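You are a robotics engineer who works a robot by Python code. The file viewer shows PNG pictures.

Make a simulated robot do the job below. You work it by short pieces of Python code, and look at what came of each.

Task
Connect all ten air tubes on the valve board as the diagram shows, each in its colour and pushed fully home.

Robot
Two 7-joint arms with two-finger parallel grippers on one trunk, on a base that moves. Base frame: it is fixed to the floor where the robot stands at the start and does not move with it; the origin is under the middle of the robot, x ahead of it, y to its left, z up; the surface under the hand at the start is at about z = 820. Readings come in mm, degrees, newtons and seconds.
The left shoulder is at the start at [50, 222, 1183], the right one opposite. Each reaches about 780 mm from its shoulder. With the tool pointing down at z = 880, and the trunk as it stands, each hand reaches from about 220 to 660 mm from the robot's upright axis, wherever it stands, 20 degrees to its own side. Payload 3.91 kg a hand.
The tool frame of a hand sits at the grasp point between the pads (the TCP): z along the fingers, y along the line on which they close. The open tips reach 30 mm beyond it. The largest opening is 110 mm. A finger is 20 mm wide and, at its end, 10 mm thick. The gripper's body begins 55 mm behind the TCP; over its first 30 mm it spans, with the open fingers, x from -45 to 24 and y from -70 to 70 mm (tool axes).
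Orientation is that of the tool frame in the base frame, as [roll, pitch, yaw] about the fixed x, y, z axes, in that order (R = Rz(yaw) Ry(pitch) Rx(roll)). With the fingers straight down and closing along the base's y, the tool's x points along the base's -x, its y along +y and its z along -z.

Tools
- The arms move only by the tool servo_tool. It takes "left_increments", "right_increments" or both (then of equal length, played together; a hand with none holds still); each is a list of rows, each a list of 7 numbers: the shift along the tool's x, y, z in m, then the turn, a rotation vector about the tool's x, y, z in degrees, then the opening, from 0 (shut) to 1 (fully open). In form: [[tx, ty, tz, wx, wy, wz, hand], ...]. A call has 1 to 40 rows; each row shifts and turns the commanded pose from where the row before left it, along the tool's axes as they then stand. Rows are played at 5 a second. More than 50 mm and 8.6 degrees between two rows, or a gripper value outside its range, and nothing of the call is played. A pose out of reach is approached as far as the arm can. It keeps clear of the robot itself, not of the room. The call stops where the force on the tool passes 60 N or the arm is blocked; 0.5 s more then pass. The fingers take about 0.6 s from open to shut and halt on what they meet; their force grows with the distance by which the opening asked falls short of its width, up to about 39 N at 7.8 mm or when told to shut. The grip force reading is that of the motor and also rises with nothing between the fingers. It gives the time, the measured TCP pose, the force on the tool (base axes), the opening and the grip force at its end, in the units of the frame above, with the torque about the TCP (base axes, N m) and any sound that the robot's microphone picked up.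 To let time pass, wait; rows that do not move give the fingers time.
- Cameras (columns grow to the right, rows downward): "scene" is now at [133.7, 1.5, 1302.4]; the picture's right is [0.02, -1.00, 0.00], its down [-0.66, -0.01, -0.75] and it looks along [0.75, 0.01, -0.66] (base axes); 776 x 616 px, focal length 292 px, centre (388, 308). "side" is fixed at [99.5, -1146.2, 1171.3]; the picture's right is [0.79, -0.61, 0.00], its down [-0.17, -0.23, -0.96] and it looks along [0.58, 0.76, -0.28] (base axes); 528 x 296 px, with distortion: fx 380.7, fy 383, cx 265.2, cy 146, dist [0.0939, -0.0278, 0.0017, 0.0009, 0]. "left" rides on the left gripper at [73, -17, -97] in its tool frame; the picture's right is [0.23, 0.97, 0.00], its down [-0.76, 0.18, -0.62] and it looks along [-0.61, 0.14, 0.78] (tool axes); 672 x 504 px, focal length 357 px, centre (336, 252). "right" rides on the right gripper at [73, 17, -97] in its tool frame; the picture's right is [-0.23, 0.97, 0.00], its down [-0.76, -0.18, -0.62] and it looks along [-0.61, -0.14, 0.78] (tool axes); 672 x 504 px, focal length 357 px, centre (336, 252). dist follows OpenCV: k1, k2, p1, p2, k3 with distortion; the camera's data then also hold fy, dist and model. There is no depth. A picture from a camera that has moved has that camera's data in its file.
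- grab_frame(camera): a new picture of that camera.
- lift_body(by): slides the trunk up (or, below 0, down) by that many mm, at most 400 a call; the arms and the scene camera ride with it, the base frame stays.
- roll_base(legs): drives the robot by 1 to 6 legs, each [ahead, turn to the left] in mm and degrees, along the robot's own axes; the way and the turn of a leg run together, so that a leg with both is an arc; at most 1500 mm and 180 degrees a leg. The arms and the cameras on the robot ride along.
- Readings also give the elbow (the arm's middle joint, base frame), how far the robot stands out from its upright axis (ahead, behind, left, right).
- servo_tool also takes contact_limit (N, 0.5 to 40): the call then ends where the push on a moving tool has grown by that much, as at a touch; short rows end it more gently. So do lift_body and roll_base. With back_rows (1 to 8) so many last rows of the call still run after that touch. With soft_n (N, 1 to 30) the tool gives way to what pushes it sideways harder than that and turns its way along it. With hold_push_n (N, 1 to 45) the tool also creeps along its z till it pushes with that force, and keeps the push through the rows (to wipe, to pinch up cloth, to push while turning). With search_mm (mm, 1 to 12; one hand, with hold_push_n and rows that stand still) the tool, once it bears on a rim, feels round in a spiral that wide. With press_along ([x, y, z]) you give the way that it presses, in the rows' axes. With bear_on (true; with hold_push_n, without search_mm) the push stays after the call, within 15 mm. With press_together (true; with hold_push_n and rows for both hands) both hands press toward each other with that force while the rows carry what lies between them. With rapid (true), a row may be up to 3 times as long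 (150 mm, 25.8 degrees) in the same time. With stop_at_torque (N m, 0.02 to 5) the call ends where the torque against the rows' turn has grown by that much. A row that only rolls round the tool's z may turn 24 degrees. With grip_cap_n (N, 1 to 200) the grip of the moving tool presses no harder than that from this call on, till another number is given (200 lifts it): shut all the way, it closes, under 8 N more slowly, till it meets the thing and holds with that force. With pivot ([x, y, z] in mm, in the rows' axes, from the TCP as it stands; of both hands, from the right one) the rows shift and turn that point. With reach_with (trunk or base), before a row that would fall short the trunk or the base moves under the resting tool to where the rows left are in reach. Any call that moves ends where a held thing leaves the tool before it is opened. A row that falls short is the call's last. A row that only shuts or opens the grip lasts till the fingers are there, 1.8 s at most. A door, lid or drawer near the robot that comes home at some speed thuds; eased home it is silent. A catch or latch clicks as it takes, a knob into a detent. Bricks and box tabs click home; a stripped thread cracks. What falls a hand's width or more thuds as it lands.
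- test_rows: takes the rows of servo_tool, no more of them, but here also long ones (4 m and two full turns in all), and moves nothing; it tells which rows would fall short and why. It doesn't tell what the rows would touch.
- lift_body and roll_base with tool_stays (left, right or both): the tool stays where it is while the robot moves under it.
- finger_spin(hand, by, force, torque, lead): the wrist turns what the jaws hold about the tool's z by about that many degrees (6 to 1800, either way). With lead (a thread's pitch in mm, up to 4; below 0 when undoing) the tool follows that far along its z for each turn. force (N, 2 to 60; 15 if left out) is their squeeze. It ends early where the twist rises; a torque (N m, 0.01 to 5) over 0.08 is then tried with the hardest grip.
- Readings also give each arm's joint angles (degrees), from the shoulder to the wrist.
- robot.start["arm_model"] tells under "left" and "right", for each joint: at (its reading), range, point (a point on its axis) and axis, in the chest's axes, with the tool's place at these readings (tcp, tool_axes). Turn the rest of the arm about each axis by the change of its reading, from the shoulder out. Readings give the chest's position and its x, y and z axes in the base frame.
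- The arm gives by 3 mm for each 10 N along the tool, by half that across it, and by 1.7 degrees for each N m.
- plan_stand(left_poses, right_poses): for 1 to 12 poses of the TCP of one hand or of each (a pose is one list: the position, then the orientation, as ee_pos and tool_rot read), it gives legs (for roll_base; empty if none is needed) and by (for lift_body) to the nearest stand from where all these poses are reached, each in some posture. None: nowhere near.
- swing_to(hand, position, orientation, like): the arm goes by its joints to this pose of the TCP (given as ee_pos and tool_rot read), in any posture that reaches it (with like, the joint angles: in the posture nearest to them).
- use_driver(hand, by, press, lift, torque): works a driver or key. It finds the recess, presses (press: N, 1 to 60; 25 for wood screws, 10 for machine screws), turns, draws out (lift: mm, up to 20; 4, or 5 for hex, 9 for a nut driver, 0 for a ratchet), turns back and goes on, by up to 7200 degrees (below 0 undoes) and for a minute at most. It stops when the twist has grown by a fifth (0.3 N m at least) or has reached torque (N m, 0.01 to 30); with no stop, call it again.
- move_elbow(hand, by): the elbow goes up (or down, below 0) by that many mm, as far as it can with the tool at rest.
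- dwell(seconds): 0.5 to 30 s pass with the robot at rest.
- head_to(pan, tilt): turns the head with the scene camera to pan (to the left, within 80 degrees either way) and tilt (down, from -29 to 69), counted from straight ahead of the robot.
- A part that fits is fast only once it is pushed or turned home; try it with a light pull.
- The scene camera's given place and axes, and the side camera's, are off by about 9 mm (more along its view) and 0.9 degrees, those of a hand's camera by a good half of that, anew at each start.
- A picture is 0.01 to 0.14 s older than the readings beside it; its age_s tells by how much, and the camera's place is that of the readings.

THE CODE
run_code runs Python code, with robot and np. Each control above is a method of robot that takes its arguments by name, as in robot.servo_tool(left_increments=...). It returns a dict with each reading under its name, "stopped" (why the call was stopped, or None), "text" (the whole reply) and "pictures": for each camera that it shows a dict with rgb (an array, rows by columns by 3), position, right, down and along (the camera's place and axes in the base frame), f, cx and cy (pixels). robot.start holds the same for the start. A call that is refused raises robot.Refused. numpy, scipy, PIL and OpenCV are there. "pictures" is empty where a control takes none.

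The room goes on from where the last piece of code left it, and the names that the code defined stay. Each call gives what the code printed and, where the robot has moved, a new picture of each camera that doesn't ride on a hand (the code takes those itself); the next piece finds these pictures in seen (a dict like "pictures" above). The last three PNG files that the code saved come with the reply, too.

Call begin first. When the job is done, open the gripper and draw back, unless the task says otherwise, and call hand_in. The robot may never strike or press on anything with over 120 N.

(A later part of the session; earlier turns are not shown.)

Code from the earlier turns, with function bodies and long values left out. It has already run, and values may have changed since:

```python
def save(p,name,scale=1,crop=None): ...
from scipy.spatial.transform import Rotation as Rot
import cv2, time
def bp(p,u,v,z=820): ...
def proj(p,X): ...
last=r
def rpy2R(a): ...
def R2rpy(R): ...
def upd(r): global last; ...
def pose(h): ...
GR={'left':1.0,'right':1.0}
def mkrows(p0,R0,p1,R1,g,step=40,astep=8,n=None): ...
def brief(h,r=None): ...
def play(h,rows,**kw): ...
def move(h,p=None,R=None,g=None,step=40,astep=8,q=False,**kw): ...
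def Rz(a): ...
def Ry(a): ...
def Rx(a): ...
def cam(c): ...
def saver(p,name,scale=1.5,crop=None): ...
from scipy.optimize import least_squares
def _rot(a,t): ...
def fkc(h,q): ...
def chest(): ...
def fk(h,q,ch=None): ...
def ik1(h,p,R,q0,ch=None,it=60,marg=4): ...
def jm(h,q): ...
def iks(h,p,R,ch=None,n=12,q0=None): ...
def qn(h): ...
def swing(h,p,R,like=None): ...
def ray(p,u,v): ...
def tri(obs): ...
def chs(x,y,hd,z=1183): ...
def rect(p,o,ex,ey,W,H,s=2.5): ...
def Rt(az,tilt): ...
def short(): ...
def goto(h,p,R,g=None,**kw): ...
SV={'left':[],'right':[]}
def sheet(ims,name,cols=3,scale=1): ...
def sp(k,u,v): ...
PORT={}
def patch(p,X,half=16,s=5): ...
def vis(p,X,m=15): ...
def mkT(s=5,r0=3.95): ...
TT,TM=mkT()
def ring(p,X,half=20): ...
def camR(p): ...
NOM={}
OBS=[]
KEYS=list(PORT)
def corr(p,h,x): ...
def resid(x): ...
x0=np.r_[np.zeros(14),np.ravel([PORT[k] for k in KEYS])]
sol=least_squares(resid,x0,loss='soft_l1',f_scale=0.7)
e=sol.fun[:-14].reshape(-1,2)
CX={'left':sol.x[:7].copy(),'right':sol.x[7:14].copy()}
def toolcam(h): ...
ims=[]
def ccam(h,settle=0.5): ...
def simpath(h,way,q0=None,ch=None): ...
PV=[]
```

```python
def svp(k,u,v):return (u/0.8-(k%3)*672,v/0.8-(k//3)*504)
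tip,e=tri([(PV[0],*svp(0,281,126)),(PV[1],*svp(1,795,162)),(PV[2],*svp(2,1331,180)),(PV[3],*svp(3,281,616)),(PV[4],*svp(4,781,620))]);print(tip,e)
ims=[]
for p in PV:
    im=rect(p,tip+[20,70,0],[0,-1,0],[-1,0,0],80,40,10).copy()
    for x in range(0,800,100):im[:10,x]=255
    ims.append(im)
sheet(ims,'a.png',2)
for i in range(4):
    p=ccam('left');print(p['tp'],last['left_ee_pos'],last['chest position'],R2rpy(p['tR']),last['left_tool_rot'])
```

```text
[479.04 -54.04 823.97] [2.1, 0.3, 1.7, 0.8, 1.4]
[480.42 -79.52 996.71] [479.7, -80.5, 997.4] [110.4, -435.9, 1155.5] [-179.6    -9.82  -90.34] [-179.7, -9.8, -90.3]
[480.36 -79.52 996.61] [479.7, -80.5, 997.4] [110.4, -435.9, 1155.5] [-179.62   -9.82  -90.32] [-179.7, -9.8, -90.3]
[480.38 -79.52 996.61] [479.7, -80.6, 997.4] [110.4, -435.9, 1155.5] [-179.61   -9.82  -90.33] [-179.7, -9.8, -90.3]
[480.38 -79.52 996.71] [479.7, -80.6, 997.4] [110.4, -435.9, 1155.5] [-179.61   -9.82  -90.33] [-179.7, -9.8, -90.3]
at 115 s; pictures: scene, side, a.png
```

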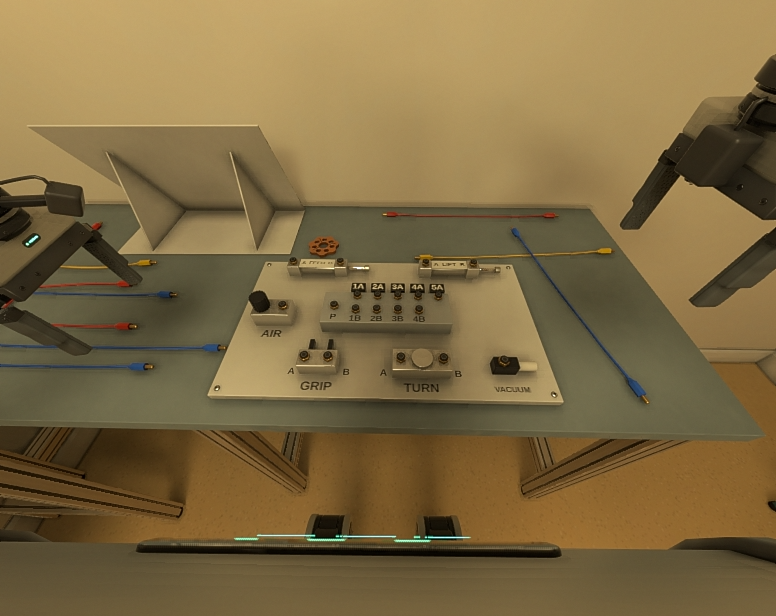

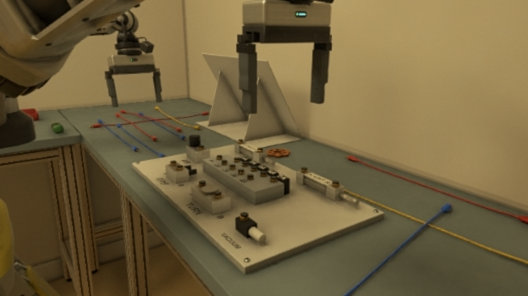

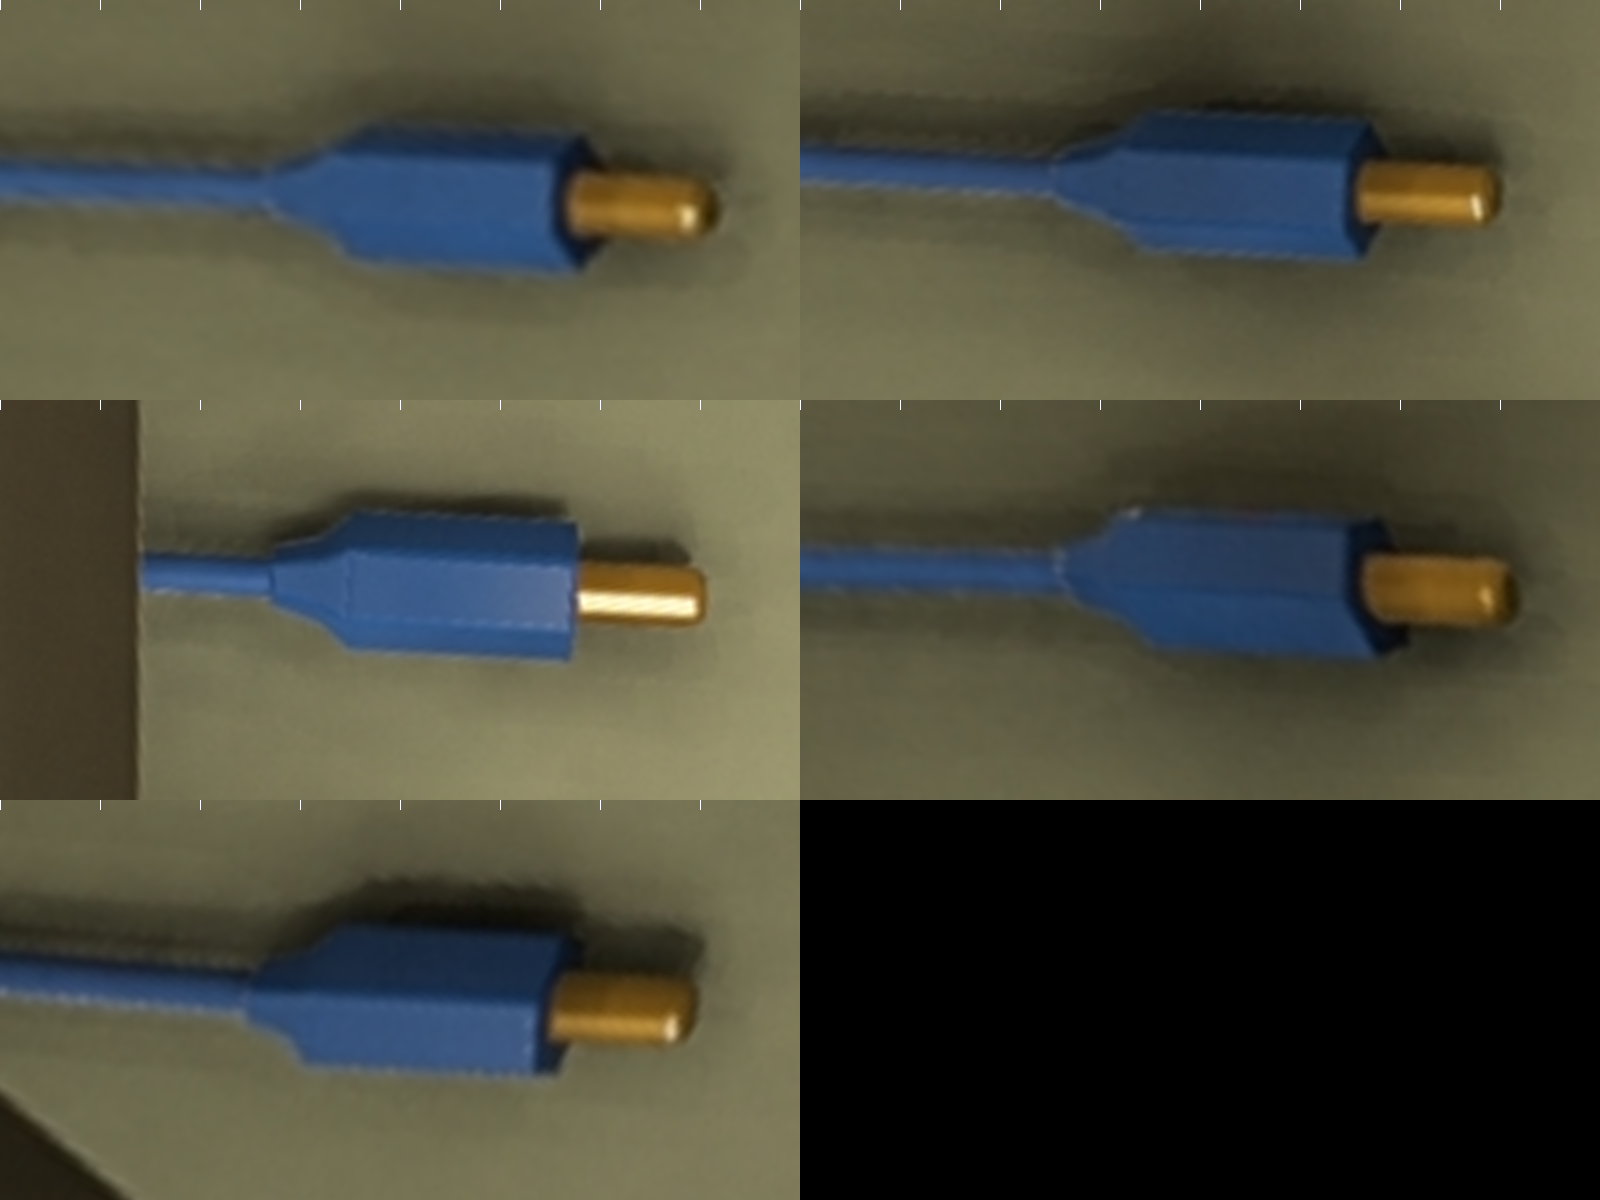

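```python
from scipy.optimize import minimize
def sig(x): return 1/(1+np.exp(-np.clip(x,-30,30)))
def masks(rgb,col):
    a=rgb.astype(np.float32);r,g,b=a[...,0]+3,a[...,1]+3,a[...,2]+3
    brass=sig((0.47-b/r)*25)*sig((g/r-0.47)*30)*sig((0.92-g/r)*30)
    if col=='blue': body=sig((b/r-1.15)*8)
    elif col=='red': body=sig((0.52-g/r)*20)
    else: body=brass
    return body,brass
def frame(s):
    s=np.array(s,float);s/=np.linalg.norm(s);a=np.cross(s,[0.3,0.2,1] if abs(s[2])<0.8 else [1,0,0]);a/=np.linalg.norm(a);return s,a,np.cross(s,a)
_an=np.linspace(0,2*np.pi,14,endpoint=False)
def parts(tip,s):
    s,a,b=frame(s);c=np.outer(np.cos(_an),a)+np.outer(np.sin(_an),b)
    def seg(*L): return np.vstack([tip-s*d+c*r for d,r in L])
    return [seg((0,2.1),(1,3),(13,3)),seg((13,6.65),(35,6.65)),seg((35,5),(43,2.6)),seg((43,2),(52,2))]
def render(p,tip,s,box,ss=4):
    x0,y0,x1,y1=box;out=[]
    for P in parts(tip,s):
        uv=(proj(p,P)-[x0-0.5,y0-0.5])*ss-0.5;hl=cv2.convexHull((uv*16).astype(np.int32))
        m=np.zeros(((y1-y0)*ss,(x1-x0)*ss),np.uint8);cv2.fillConvexPoly(m,hl,255,cv2.LINE_8,4);out.append(m)
    body=out[1]|out[2]|out[3];stem=out[0]
    if (p['position']-(tip-13*np.array(s)))@s>0: body=body&~stem
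    else: stem=stem&~body
    f=lambda m:cv2.resize(m,(x1-x0,y1-y0),interpolation=cv2.INTER_AREA).astype(np.float32)/255
    return f(body),f(stem)
def boxof(p,tip,s,m=22):
    uv=proj(p,np.vstack(parts(tip,s)));H,W=p['rgb'].shape[:2]
    return (int(max(0,uv[:,0].min()-m)),int(max(0,uv[:,1].min()-m)),int(min(W,uv[:,0].max()+m)),int(min(H,uv[:,1].max()+m)))
def fitplug(ps,col,fun,x0,scale,blurs=(5,2,0),wb=1.0,prior=None,W=None):
    x=np.array(x0,float);scale=np.array(scale,float)
    for bl in blurs:
        D=[]
        for i,p in enumerate(ps):
            box=boxof(p,*fun(x),m=10+4*bl);c=p['rgb'][box[1]:box[3],box[0]:box[2]];B,S=masks(c,col)
            if bl:B=cv2.GaussianBlur(B,(0,0),bl);S=cv2.GaussianBlur(S,(0,0),bl)
            w=1 if W is None or W[i] is None else W[i][box[1]:box[3],box[0]:box[2]]
            D.append((p,box,B,S,w))
        def cost(y):
            t,s=fun(x+y*scale);c=0
            for p,box,B,S,w in D:
                b,st=render(p,t,s,box)
                if col=='yellow': c+=(w*(b+st)*(0.45-B)).sum()
                else: c+=wb*(w*b*(0.45-B)).sum()+(w*st*(0.35-S)).sum()
            return c+(prior(x+y*scale) if prior else 0)
        n=len(x);k=1 if bl>2 else 0.4
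        r=minimize(cost,np.zeros(n),method='Nelder-Mead',options=dict(initial_simplex=np.vstack([np.zeros(n),k*np.eye(n)]),xatol=0.01,fatol=0.05,maxfev=120*n))
        x=x+r.x*scale
    ar=sum(sum(m.sum() for m in render(p,*fun(x),box)) for p,box,_,_,_ in D)
    return x,round(float(-r.fun/ar),2)
def overlay(p,tip,s,size=480,pts=None):
    uv=proj(p,np.vstack(parts(tip,s)));c=(uv.min(0)+uv.max(0))/2;hw=max(30,(uv.max(0)-uv.min(0)).max()*0.62);k=size/(2*hw)
    M=np.array([[k,0,size/2-k*c[0]],[0,k,size/2-k*c[1]]]);im=cv2.warpAffine(p['rgb'],M,(size,size),flags=cv2.INTER_CUBIC)
    for P in parts(tip,s)[:3]:
        q=(proj(p,P)-c)*k+size/2;cv2.polylines(im,[cv2.convexHull(q.astype(np.int32))],True,(0,255,0),1)
    for P in (pts or []):
        q=(proj(p,P)-c)*k+size/2;cv2.polylines(im,[q.astype(np.int32)],True,(255,0,255),1)
    return im
def dirv(az,el=0): a,e=np.radians([az,el]);return np.array([np.cos(a)*np.cos(e),np.sin(a)*np.cos(e),np.sin(e)])
f5=lambda x:(x[:3],dirv(x[3],x[4]))
t=time.time();x,sc=fitplug(PV,'blue',f5,[*tip,-92,0],[2,2,2,4,4]);print(x,sc,time.time()-t)
sheet([overlay(p,*f5(x)) for p in PV],'a.png',3)
T1=x
```

```text
[479.37 -54.11 825.2  -92.51  -1.29] 0.48 1.2041003704071045
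at 115 s; pictures: a.png
```

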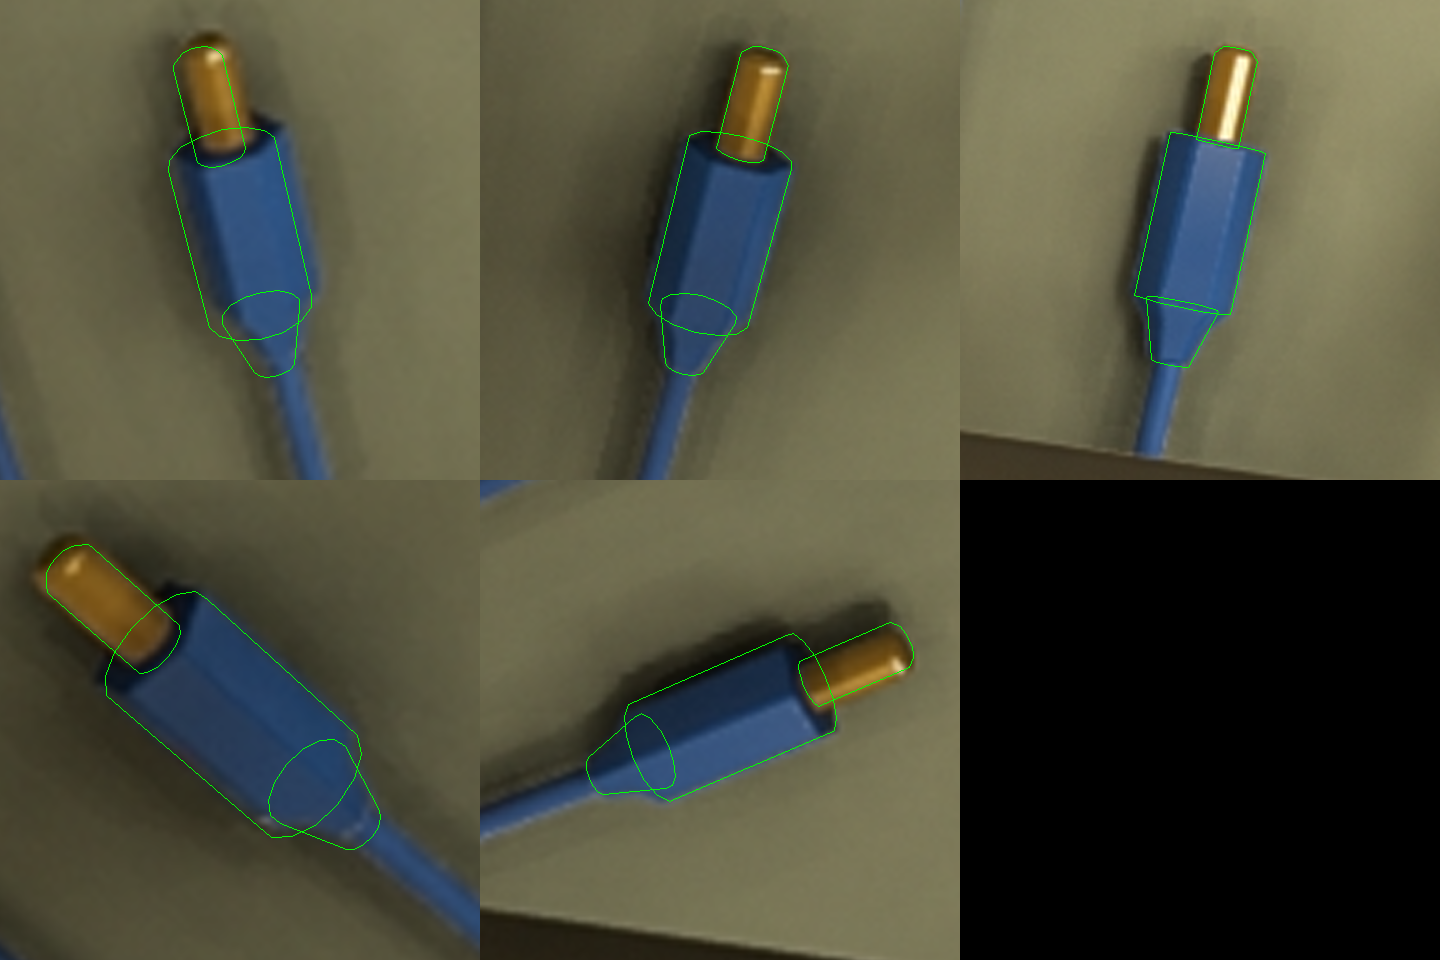

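```python
def rel(h,d,g=None,**kw):
    p,R=pose(h)
    if g is not None: GR[h]=g
    return play(h,mkrows(p,R,p+np.array(d,float),R,GR[h],kw.pop('step',40)),**kw)
def grip(h,g,n=1,**kw):
    GR[h]=g;return play(h,[[0,0,0,0,0,0,float(g)]]*n,**kw)
def pickpose(tip,az,beta,back=14,zc=820.3):
    R=Rt(az,-(90-beta));c=np.array(tip,float)-dirv(az)*(13+back);c[2]=zc
    return c-R@[-10,0,30],R
def F(h): return np.array(last[h+'_contact_force'])
p,R=pickpose(T1[:3],T1[3],40)
goto('left',p+[0,0,25],R,g=0.28)
P=ccam('left');f3=lambda x:(np.array([x[0],x[1],825.5]),dirv(x[2]))
x,sc=fitplug([P],'blue',f3,[T1[0],T1[1],T1[3]],[2,2,4]);print(x,sc)
p,R=pickpose([x[0],x[1],0],x[2],40)
print('err',p+[0,0,25]-P['tp'])
rel('left',p+[0,0,5]-P['tp']);brief('left')
r=rel('left',[0,0,-9],step=1,contact_limit=3);brief('left')
P2=ccam('left');print(P2['tp'],'corner',P2['tp']+P2['tR']@[-10,0,30],F('left'))
save(P2,'a.png',2)
```

```text
[478.41 -54.31 -92.5 ] 0.49
err [-0.9  -0.84 -1.1 ]
left t 117.8 pos [479.1, -10.7, 853.5] rot [179.7, -50.3, -92.0] F [-0.6, -0.9, -0.1] w 31.0 gf 0.0 
left t 119.8 pos [480.4, -12.2, 846.1] rot [179.8, -50.0, -92.2] F [-0.9, 0.0, 0.8] w 31.0 gf 0.0 STOP:stopped in row 8 (left hand): the force on the tool changed by as much as was asked; the commanded pose now lies on the row's line, as far along as the tool got
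[480.84 -10.36 846.16] corner [480.1  -26.95 819.25] [ 0.  -0.6  1.1]
at 120 s; pictures: scene, side, a.png
```

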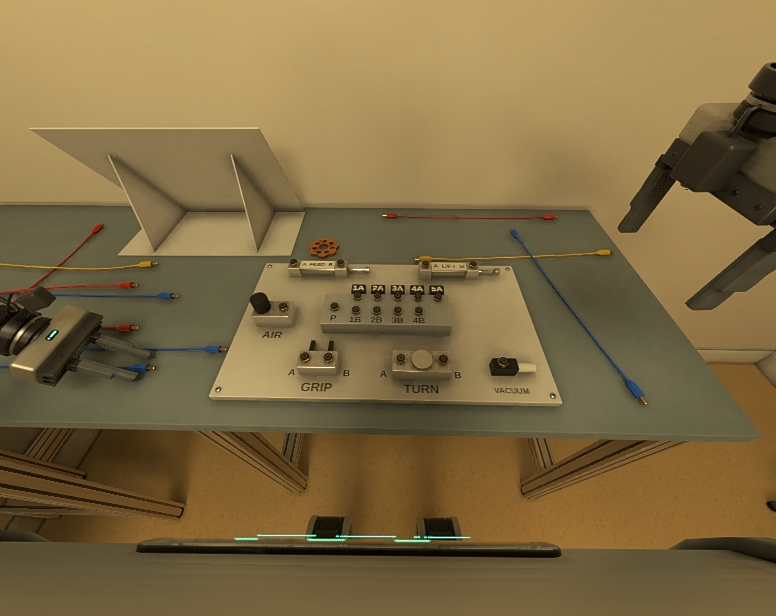

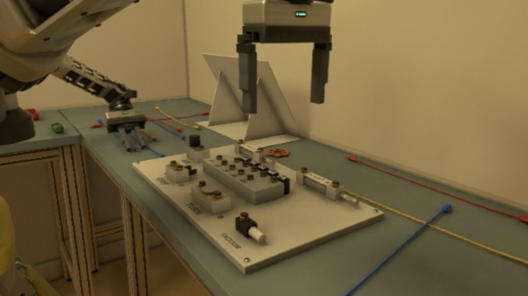

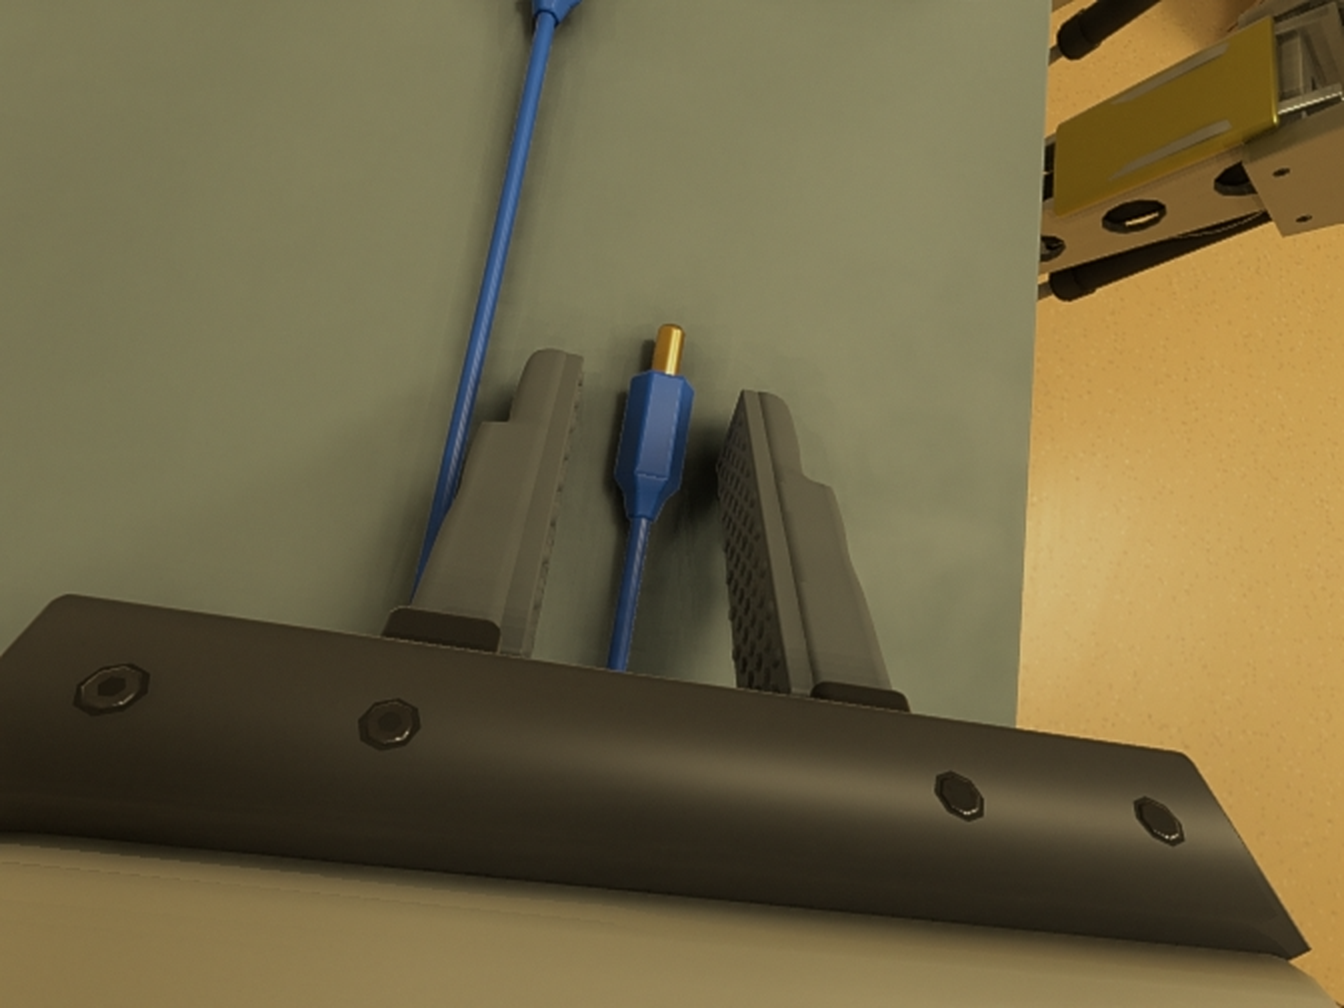

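```python
rel('left',[0,0,0.6]);grip('left',0);brief('left')
P3=ccam('left',0)
rel('left',[0,0,60],step=15);brief('left')
P4=ccam('left')
rel('left',[0,0,120],step=15);brief('left')
upd(robot.head_to(pan=35,tilt=45))
P5=ccam('left')
sheet([P3,P4,P5],'a.png',3,0.8)
```

```text
left t 121.4 pos [480.5, -11.5, 848.4] rot [179.8, -50.0, -92.2] F [-1.0, -0.3, 0.3] w 12.4 gf 38.9 
left t 122.7 pos [480.0, -12.2, 906.2] rot [179.8, -50.0, -92.2] F [-0.1, -0.1, 0.1] w 12.4 gf 39.3 
left t 125.3 pos [478.8, -11.9, 1026.4] rot [179.9, -50.0, -92.3] F [0.1, 0.0, 0.7] w 12.4 gf 39.0
at 127 s; pictures: scene, side, a.png
```

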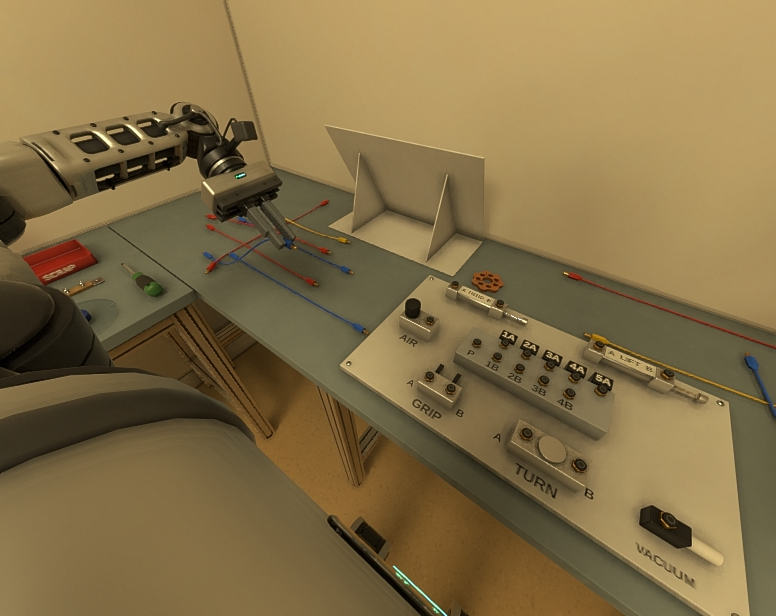

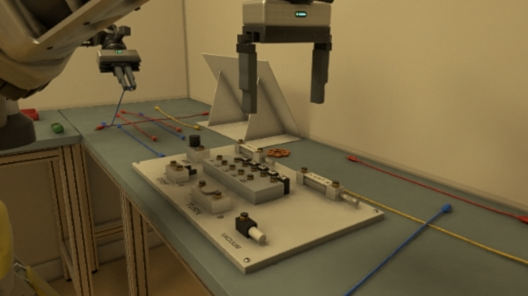

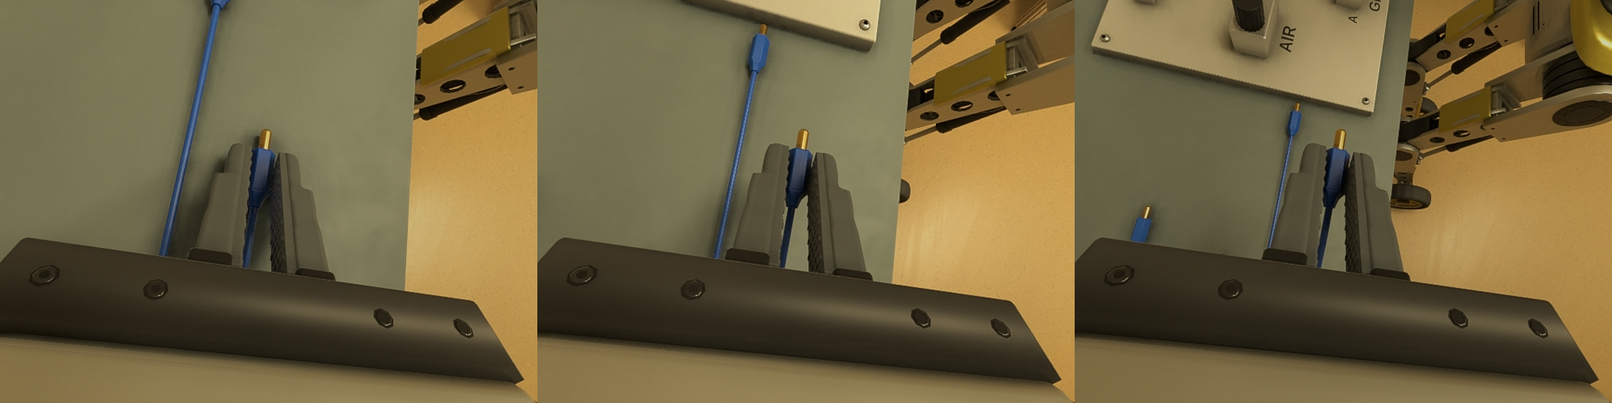

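```python
rel('left',[0,-100,-30],step=12);brief('left')
s1=cam('scene')
rel('left',[-10,-40,200],step=20);brief('left');print(qn('left'),short())
upd(robot.head_to(pan=25,tilt=35))
s2=cam('scene')
save(s1,'a.png',2.5,(100,100,500,400));save(s2,'b.png',1.5)
```

```text
left t 129.4 pos [480.7, -111.7, 997.4] rot [179.8, -50.1, -92.3] F [-0.1, -0.1, -0.1] w 12.4 gf 39.4 
left t 132.0 pos [472.1, -153.7, 1198.3] rot [179.8, -50.1, -92.2] F [-0.5, 0.3, 0.5] w 12.4 gf 38.6 
[ 93.1  80.9 -61.5 100.2 -37.2  95.4 -53.3] []
at 133 s; pictures: scene, side, a.png, b.png
```

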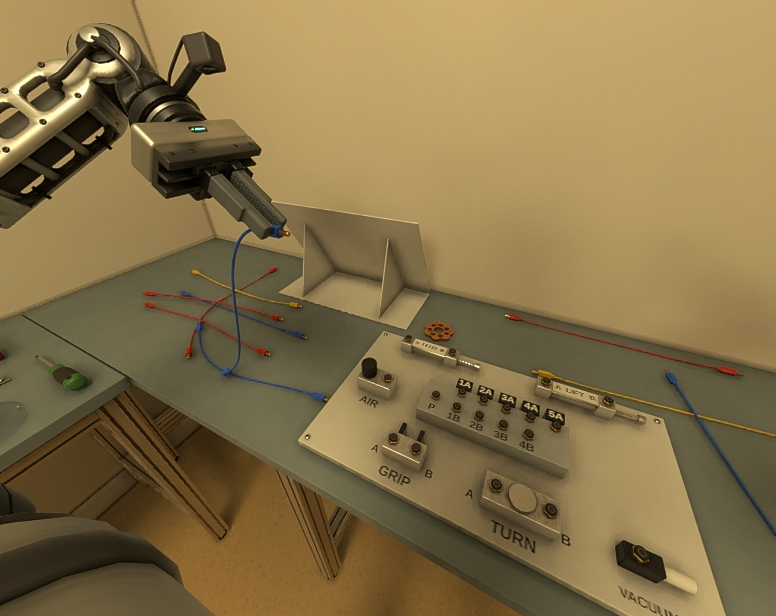

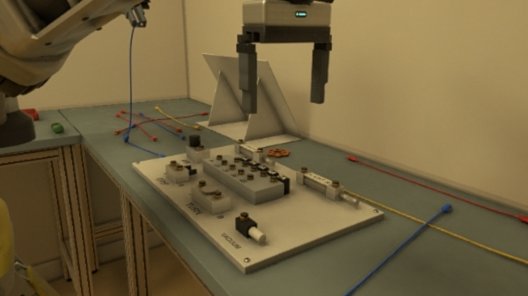

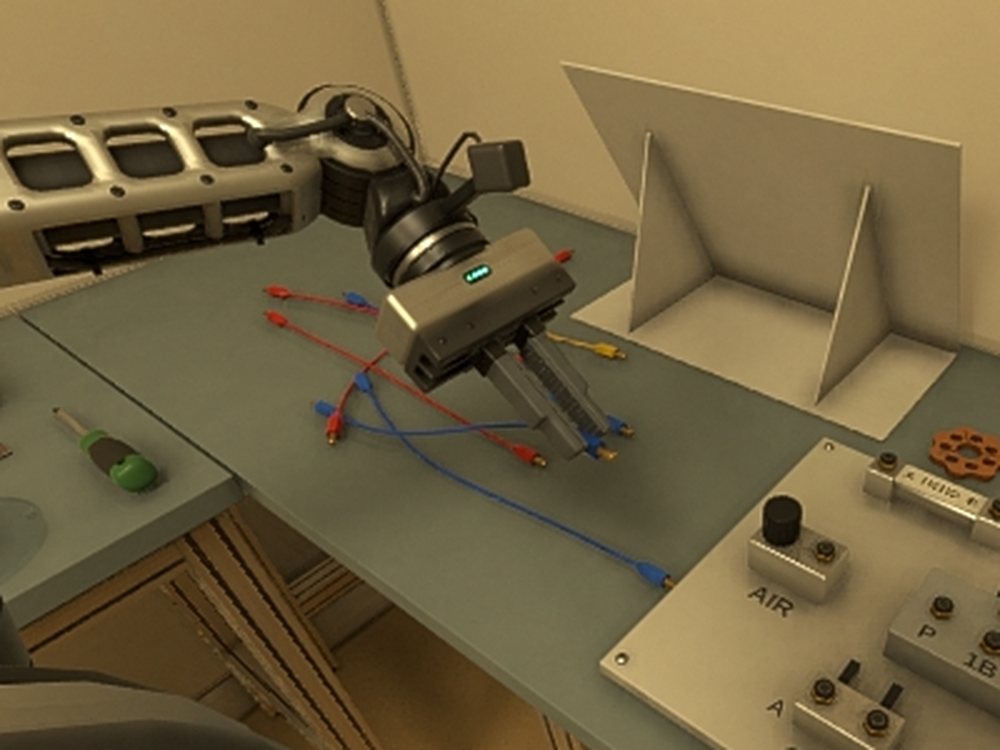

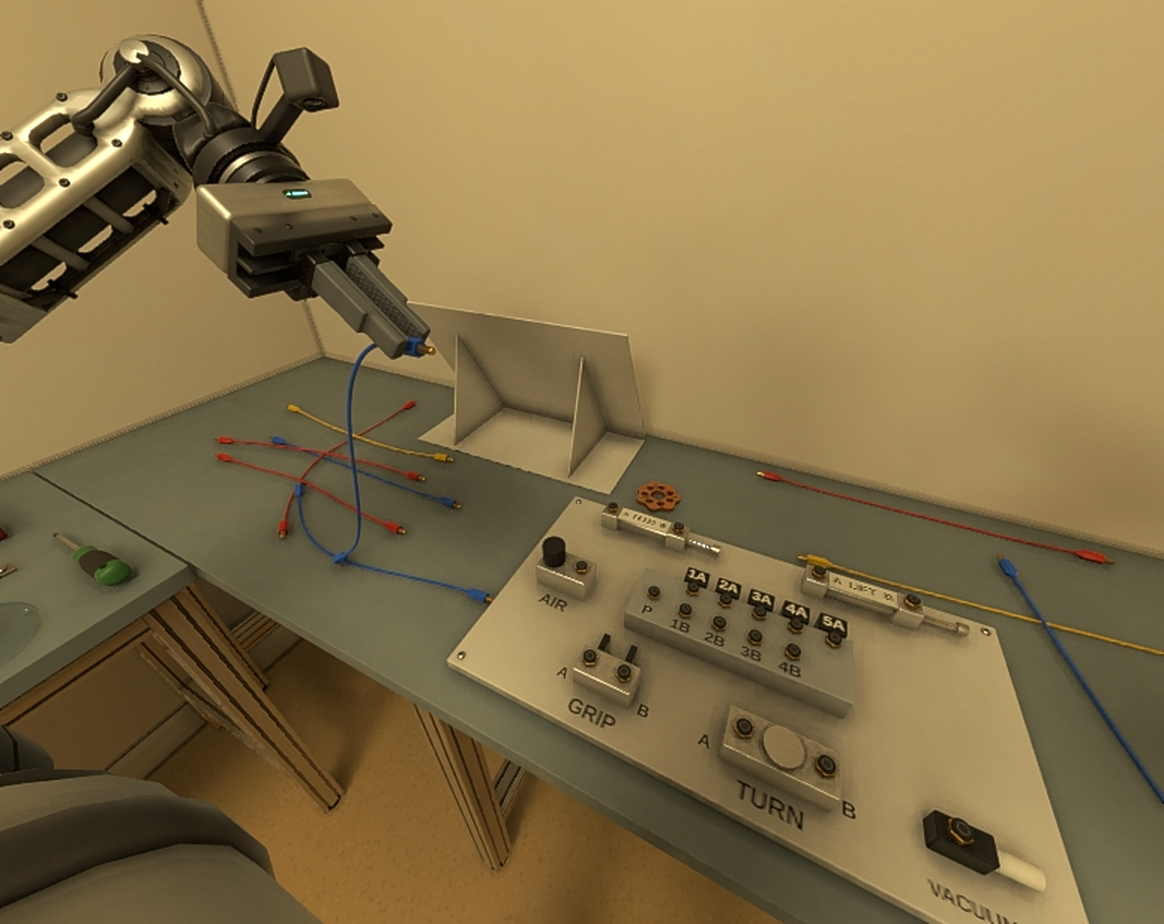

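```python
upd(robot.lift_body(by=70));rel('left',[0,0,50],step=20);brief('left')
print(qn('left'),last['chest position'])
for az in(110,130,150,170):
    for t in(10,40):
        s=iks('left',[480,-330,1300 if t==10 else 920],Rt(az,t),n=16)
        print(az,t,[(q.round().astype(int).tolist(),int(jm('left',q).min())) for q in s if q[0]>40])
```

```text
left t 135.6 pos [470.1, -152.6, 1317.5] rot [179.8, -50.1, -92.2] F [0.1, 0.2, 0.1] w 12.4 gf 39.0 
[ 97.7  75.3 -56.8  94.3 -37.  101.5 -46.1] [111.5, -437.6, 1227.5]
110 10 [([119, 38, -74, 101, 120, -106, 5], 8), ([151, 36, -117, 101, -40, 86, 168], 4)]
110 40 [([97, 53, -136, 123, -128, 16, -158], 11)]
130 10 [([150, 36, -114, 102, 136, -86, 11], 20), ([126, 39, -83, 102, 122, -101, 23], 13), ([142, 38, -103, 102, -49, 91, -164], 7)]
130 40 [([60, 61, -96, 130, 33, -42, 40], 13)]
150 10 [([117, 36, -70, 103, 115, -110, 48], 4)]
150 40 [([69, 54, -109, 134, 15, -58, 76], 9)]
170 10 [([144, 35, -104, 103, -52, 93, -123], 21), ([153, 33, -115, 103, 134, -87, 52], 17), ([123, 36, -78, 103, -64, 108, -113], 7)]
170 40 [([59, 46, -100, 134, 12, -81, 90], 9)]
at 136 s; pictures: scene, side
```

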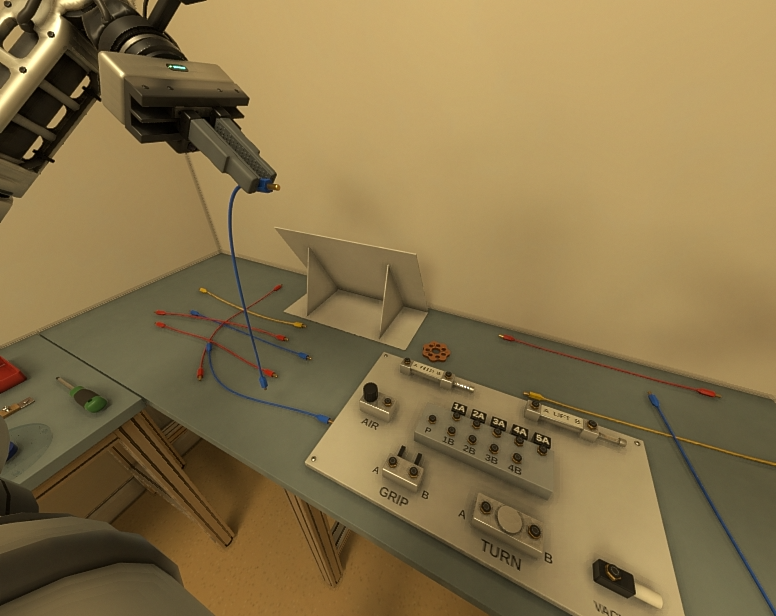

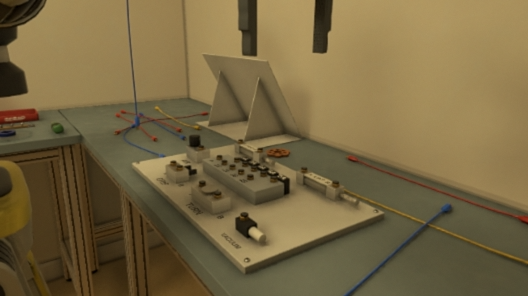

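```python
r=upd(robot.roll_base(legs=[[-70,0]]));print(r['stopped'],r['robot x, y, heading'])
def showq(h,qs,n=4):
    for a,b in zip(qs[:-1],qs[1:]):
        for i in range(1,n+1):
            q=np.array(a)+(np.array(b)-np.array(a))*i/n;p,R,P=fk(h,q)
            print(q.round(),p.round(),'z',R[:,2],'x',R[:,0],'el',P[3].round())
qa=[95,55,-95,88,0,25,-75];qb=[100,50,-95,88,90,0,-80];qc=[125,45,-95,98,120,-60,-10]
showq('left',[qn('left'),qa,qb,qc])
```

```text
None [39.7, -435.2, -2.4]
[ 97.  70. -66.  93. -28.  82. -53.] [ 451. -211. 1322.] z [-0.03 -0.92 -0.39] x [-0.03 -0.39  0.92] el [ 226.   56. 1250.]
[ 96.  65. -76.  91. -18.  63. -61.] [ 509. -258. 1317.] z [ 0.07 -0.99 -0.16] x [ 0.04 -0.16  0.99] el [ 250.   43. 1249.]
[ 96.  60. -85.  90.  -9.  44. -68.] [ 574. -289. 1290.] z [ 0.26 -0.97 -0.02] x [0.12 0.01 0.99] el [ 273.   28. 1246.]
[ 95.  55. -95.  88.   0.  25. -75.] [ 636. -302. 1234.] z [ 0.5  -0.87 -0.03] x [0.21 0.08 0.98] el [ 294.   12. 1243.]
[ 96.  54. -95.  88.  22.  19. -76.] [ 654. -300. 1270.] z [ 0.58 -0.81  0.11] x [0.37 0.38 0.85] el [ 299.    8. 1247.]
[ 98.  52. -95.  88.  45.  12. -78.] [ 671. -294. 1290.] z [ 0.67 -0.72  0.16] x [0.51 0.61 0.61] el [ 303.    3. 1252.]
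[ 99.  51. -95.  88.  68.   6. -79.] [ 684. -291. 1294.] z [ 0.74 -0.66  0.13] x [0.61 0.74 0.29] el [ 307.   -1. 1257.]
[100.  50. -95.  88.  90.   0. -80.] [ 689. -298. 1289.] z [ 0.76 -0.64  0.05] x [ 0.64  0.76 -0.06] el [ 311.   -6. 1262.]
[106.  49. -95.  90.  98. -15. -62.] [ 666. -324. 1299.] z [ 0.72 -0.68 -0.14] x [ 0.58  0.7  -0.41] el [ 310.  -10. 1286.]
[112.  48. -95.  93. 105. -30. -45.] [ 628. -347. 1306.] z [ 0.63 -0.7  -0.33] x [ 0.38  0.65 -0.66] el [ 307.  -15. 1309.]
[119.  46. -95.  96. 112. -45. -28.] [ 578. -362. 1309.] z [ 0.5  -0.69 -0.52] x [ 0.09  0.64 -0.76] el [ 300.  -19. 1332.]
[125.  45. -95.  98. 120. -60. -10.] [ 519. -366. 1311.] z [ 0.35 -0.63 -0.7 ] x [-0.23  0.66 -0.71] el [ 291.  -24. 1355.]
at 141 s; pictures: scene, side
```

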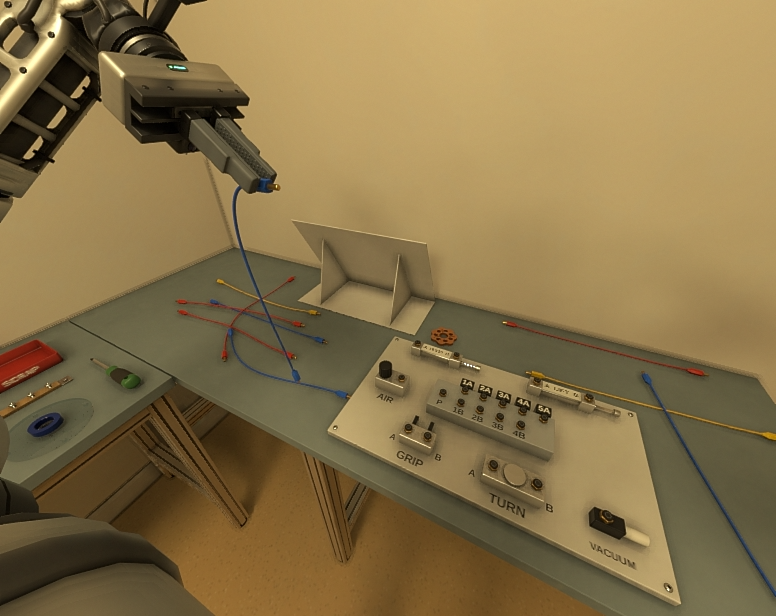

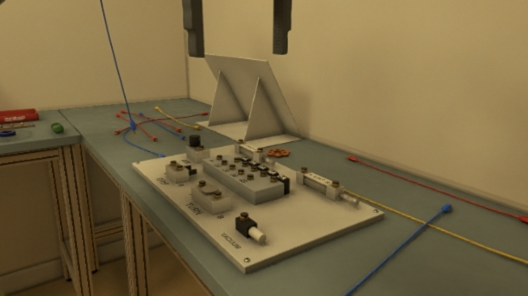

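```python
def swq(h,q):
    p,R,_=fk(h,q);return swing(h,p,R,like=q)
qa=[110,55,-95,85,0,20,-75];qb=[114,50,-95,85,80,-5,-80];qc=[130,42,-97,95,118,-60,-55];qd=[142,37,-100,100,130,-90,5]
showq('left',[qn('left'),qa,qb,qc,qd],2)
upd(robot.head_to(pan=5,tilt=30))
for q in(qa,qb,qc,qd): swq('left',q)
print(last['text'][-300:])
```

```text
[104.  65. -76.  90. -18.  61. -61.] [ 508. -250. 1378.] z [ 0.14 -0.98 -0.11] x [-0.09 -0.12  0.99] el [ 246.   43. 1267.]
[110.  55. -95.  85.   0.  20. -75.] [ 645. -273. 1382.] z [ 0.6  -0.79  0.14] x [-0.07  0.12  0.99] el [ 284.   12. 1290.]
[112.  52. -95.  85.  40.   8. -78.] [ 663. -265. 1428.] z [ 0.71 -0.65  0.29] x [0.25 0.61 0.75] el [ 291.    4. 1300.]
[114.  50. -95.  85.  80.  -5. -80.] [ 677. -273. 1422.] z [ 0.79 -0.58  0.18] x [0.54 0.81 0.24] el [ 297.   -5. 1311.]
[122.  46. -96.  90.  99. -32. -68.] [ 629. -333. 1386.] z [ 0.73 -0.63 -0.25] x [ 0.62  0.77 -0.15] el [ 295.  -20. 1343.]
[130.  42. -97.  95. 118. -60. -55.] [ 528. -370. 1341.] z [ 0.43 -0.59 -0.68] x [ 0.5   0.79 -0.36] el [ 287.  -36. 1377.]
[136.  40. -98.  98. 124. -75. -25.] [ 471. -363. 1329.] z [ 0.3  -0.42 -0.86] x [ 0.03  0.9  -0.43] el [ 276.  -46. 1400.]
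[ 142.   37. -100.  100.  130.  -90.    5.] [ 414. -341. 1323.] z [ 0.17 -0.19 -0.97] x [-0.45  0.86 -0.25] el [ 261.  -56. 1423.]
left t 149.9 pos [644.8, -272.0, 1381.6] rot [7.6, -81.8, 120.0] F [-0.3, -0.2, -1.2] w 12.4 gf 38.7 
[ 138.9   44.9 -141.4   85.2   63.1   31.9 -118.5]
left t 151.4 pos [677.1, -272.7, 1420.7] rot [79.5, -13.5, 56.4] F [0.1, -0.2, 0.4] w 12.4 gf 39.2 
[ 135.6   44.  -129.1   85.   100.    11.7  -82.3]
left t 153.8 pos [527.1, -371.5, 1342.8] rot [137.4, 21.5, 58.0] F [0.1, -0.9, -0.2] w 12.4 gf 39.4 
[126.6  41.9 -92.   94.5 115.3 -63.  -53.7]
left t 155.7 pos [412.0, -341.1, 1322.0] rot [176.6, 14.4, 118.0] F [-0.2, -0.8, -0.3] w 12.4 gf 38.8 
[141.2  37.2 -98.9 100.2 129.6 -90.7   5.7]

trunk travel left (down, up): [-470.0, 13.0]
robot x, y, heading: [39.3, -435.2, -2.4]
stands out: [421.0, 293.0, 450.0, 560.0]
chest position: [39.5, -433.4, 1226.4]
chest axes: [[0.9993, -0.038, -0.0001], [0.038, 0.9993, 0.0001], [0.0001, -0.0001, 1.0]]
head pan, tilt: [5.0, 29.9]
stops so far: 1
at 156 s; pictures: scene, side
```

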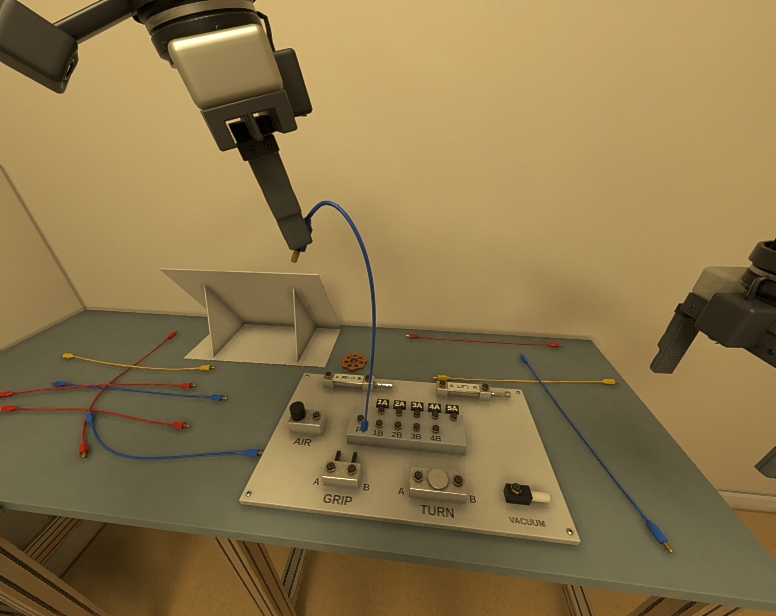

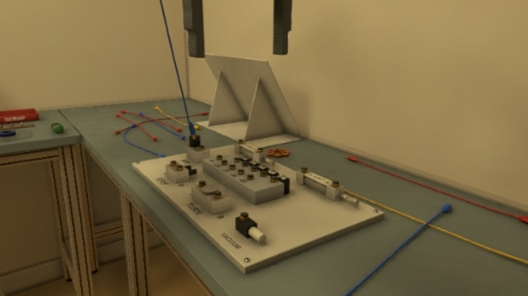

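```python
print(qn('right'))
R=Rt(-110,20);q,e=ik1('right',[430,-620,1080],R,[90,55,-95,115,90,-70,0]);print(q,e)
showq('right',[qn('right'),q],4)
def bluetip(p,box):
    B,_=masks(p['rgb'],'blue');B=B[box[1]:box[3],box[0]:box[2]]>0.5;ys,xs=np.nonzero(B);m=ys>ys.max()-6;return round(xs[m].mean()+box[0],1),ys.max()+box[1]
for i in range(12):
    upd(robot.dwell(seconds=0.6));p=cam('scene');print(last['time'],bluetip(p,(290,300,500,520)))
```

```text
[ 141.2   67.5 -122.3  117.7  -66.7   96.1  134. ]
[ 94.64  60.3  -88.85 119.6   99.05 -73.87 -13.23] 2.3200162657637557e-05
[ 130.   66. -114.  118.  -25.   54.   97.] [ 391. -564. 1235.] z [ 0.    0.85 -0.53] x [ 0.44 -0.47 -0.76] el [ 183. -925. 1309.]
[ 118.   64. -106.  119.   16.   11.   60.] [ 487. -541. 1320.] z [0.46 0.89 0.05] x [ 0.45 -0.19 -0.87] el [ 205. -921. 1291.]
[106.  62. -97. 119.  58. -31.  24.] [ 555. -598. 1219.] z [ 0.79  0.51 -0.34] x [-0.06 -0.49 -0.87] el [ 222. -917. 1268.]
[ 95.  60. -89. 120.  99. -74. -13.] [ 430. -620. 1080.] z [ 0.12  0.32 -0.94] x [-0.32 -0.88 -0.34] el [ 236. -912. 1240.]
160.3 (np.float64(376.5), np.int64(474))
161.1 (np.float64(377.3), np.int64(476))
161.9 (np.float64(377.5), np.int64(478))
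162.5 (np.float64(377.5), np.int64(479))
163.1 (np.float64(377.5), np.int64(480))
163.7 (np.float64(377.5), np.int64(480))
164.3 (np.float64(377.6), np.int64(480))
164.9 (np.float64(377.5), np.int64(480))
165.5 (np.float64(377.5), np.int64(480))
166.1 (np.float64(377.6), np.int64(480))
166.7 (np.float64(377.6), np.int64(480))
167.3 (np.float64(377.5), np.int64(480))
at 167 s; pictures: scene, side
```

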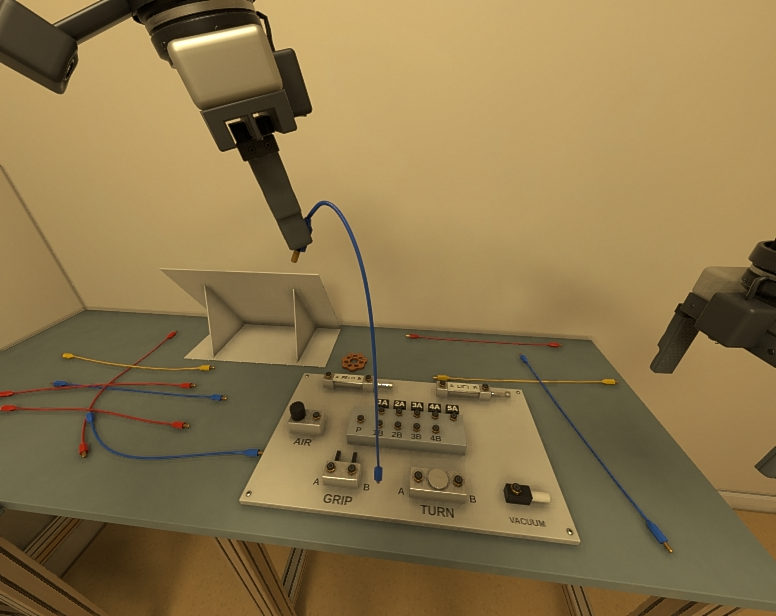

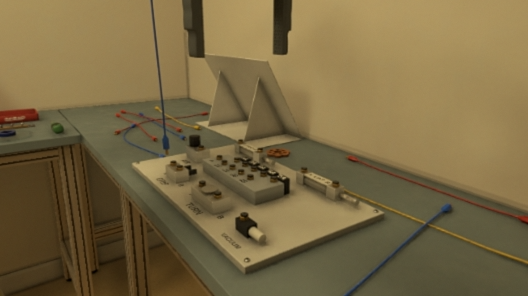

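```python
X,e=tri([(seen['scene'],378,483),(seen['side'],166,155)]);print(X,e)
goto('right',[400,-820,1200],pose('right')[1])
R=Rt(-110,20);q,e=ik1('right',[420,-740,1100],R,[90,55,-95,115,90,-70,0]);print(q,e)
swing('right',[420,-740,1100],R,like=q)
```

```text
[ 414.31 -401.73  925.57] [10.9, 10.9]
[ 96.83  77.73 -87.35 114.15 106.72 -81.55 -35.42] 3.0197606481727217e-05
right t 174.0 pos [419.9, -739.1, 1100.1] rot [-179.9, 20.1, -109.9] F [0.3, 0.3, -0.3] w 110.0 gf 0.0 
[ 97.5  77.9 -87.3 114.5 107.1 -81.9 -35.2]
at 174 s; pictures: scene, side
```

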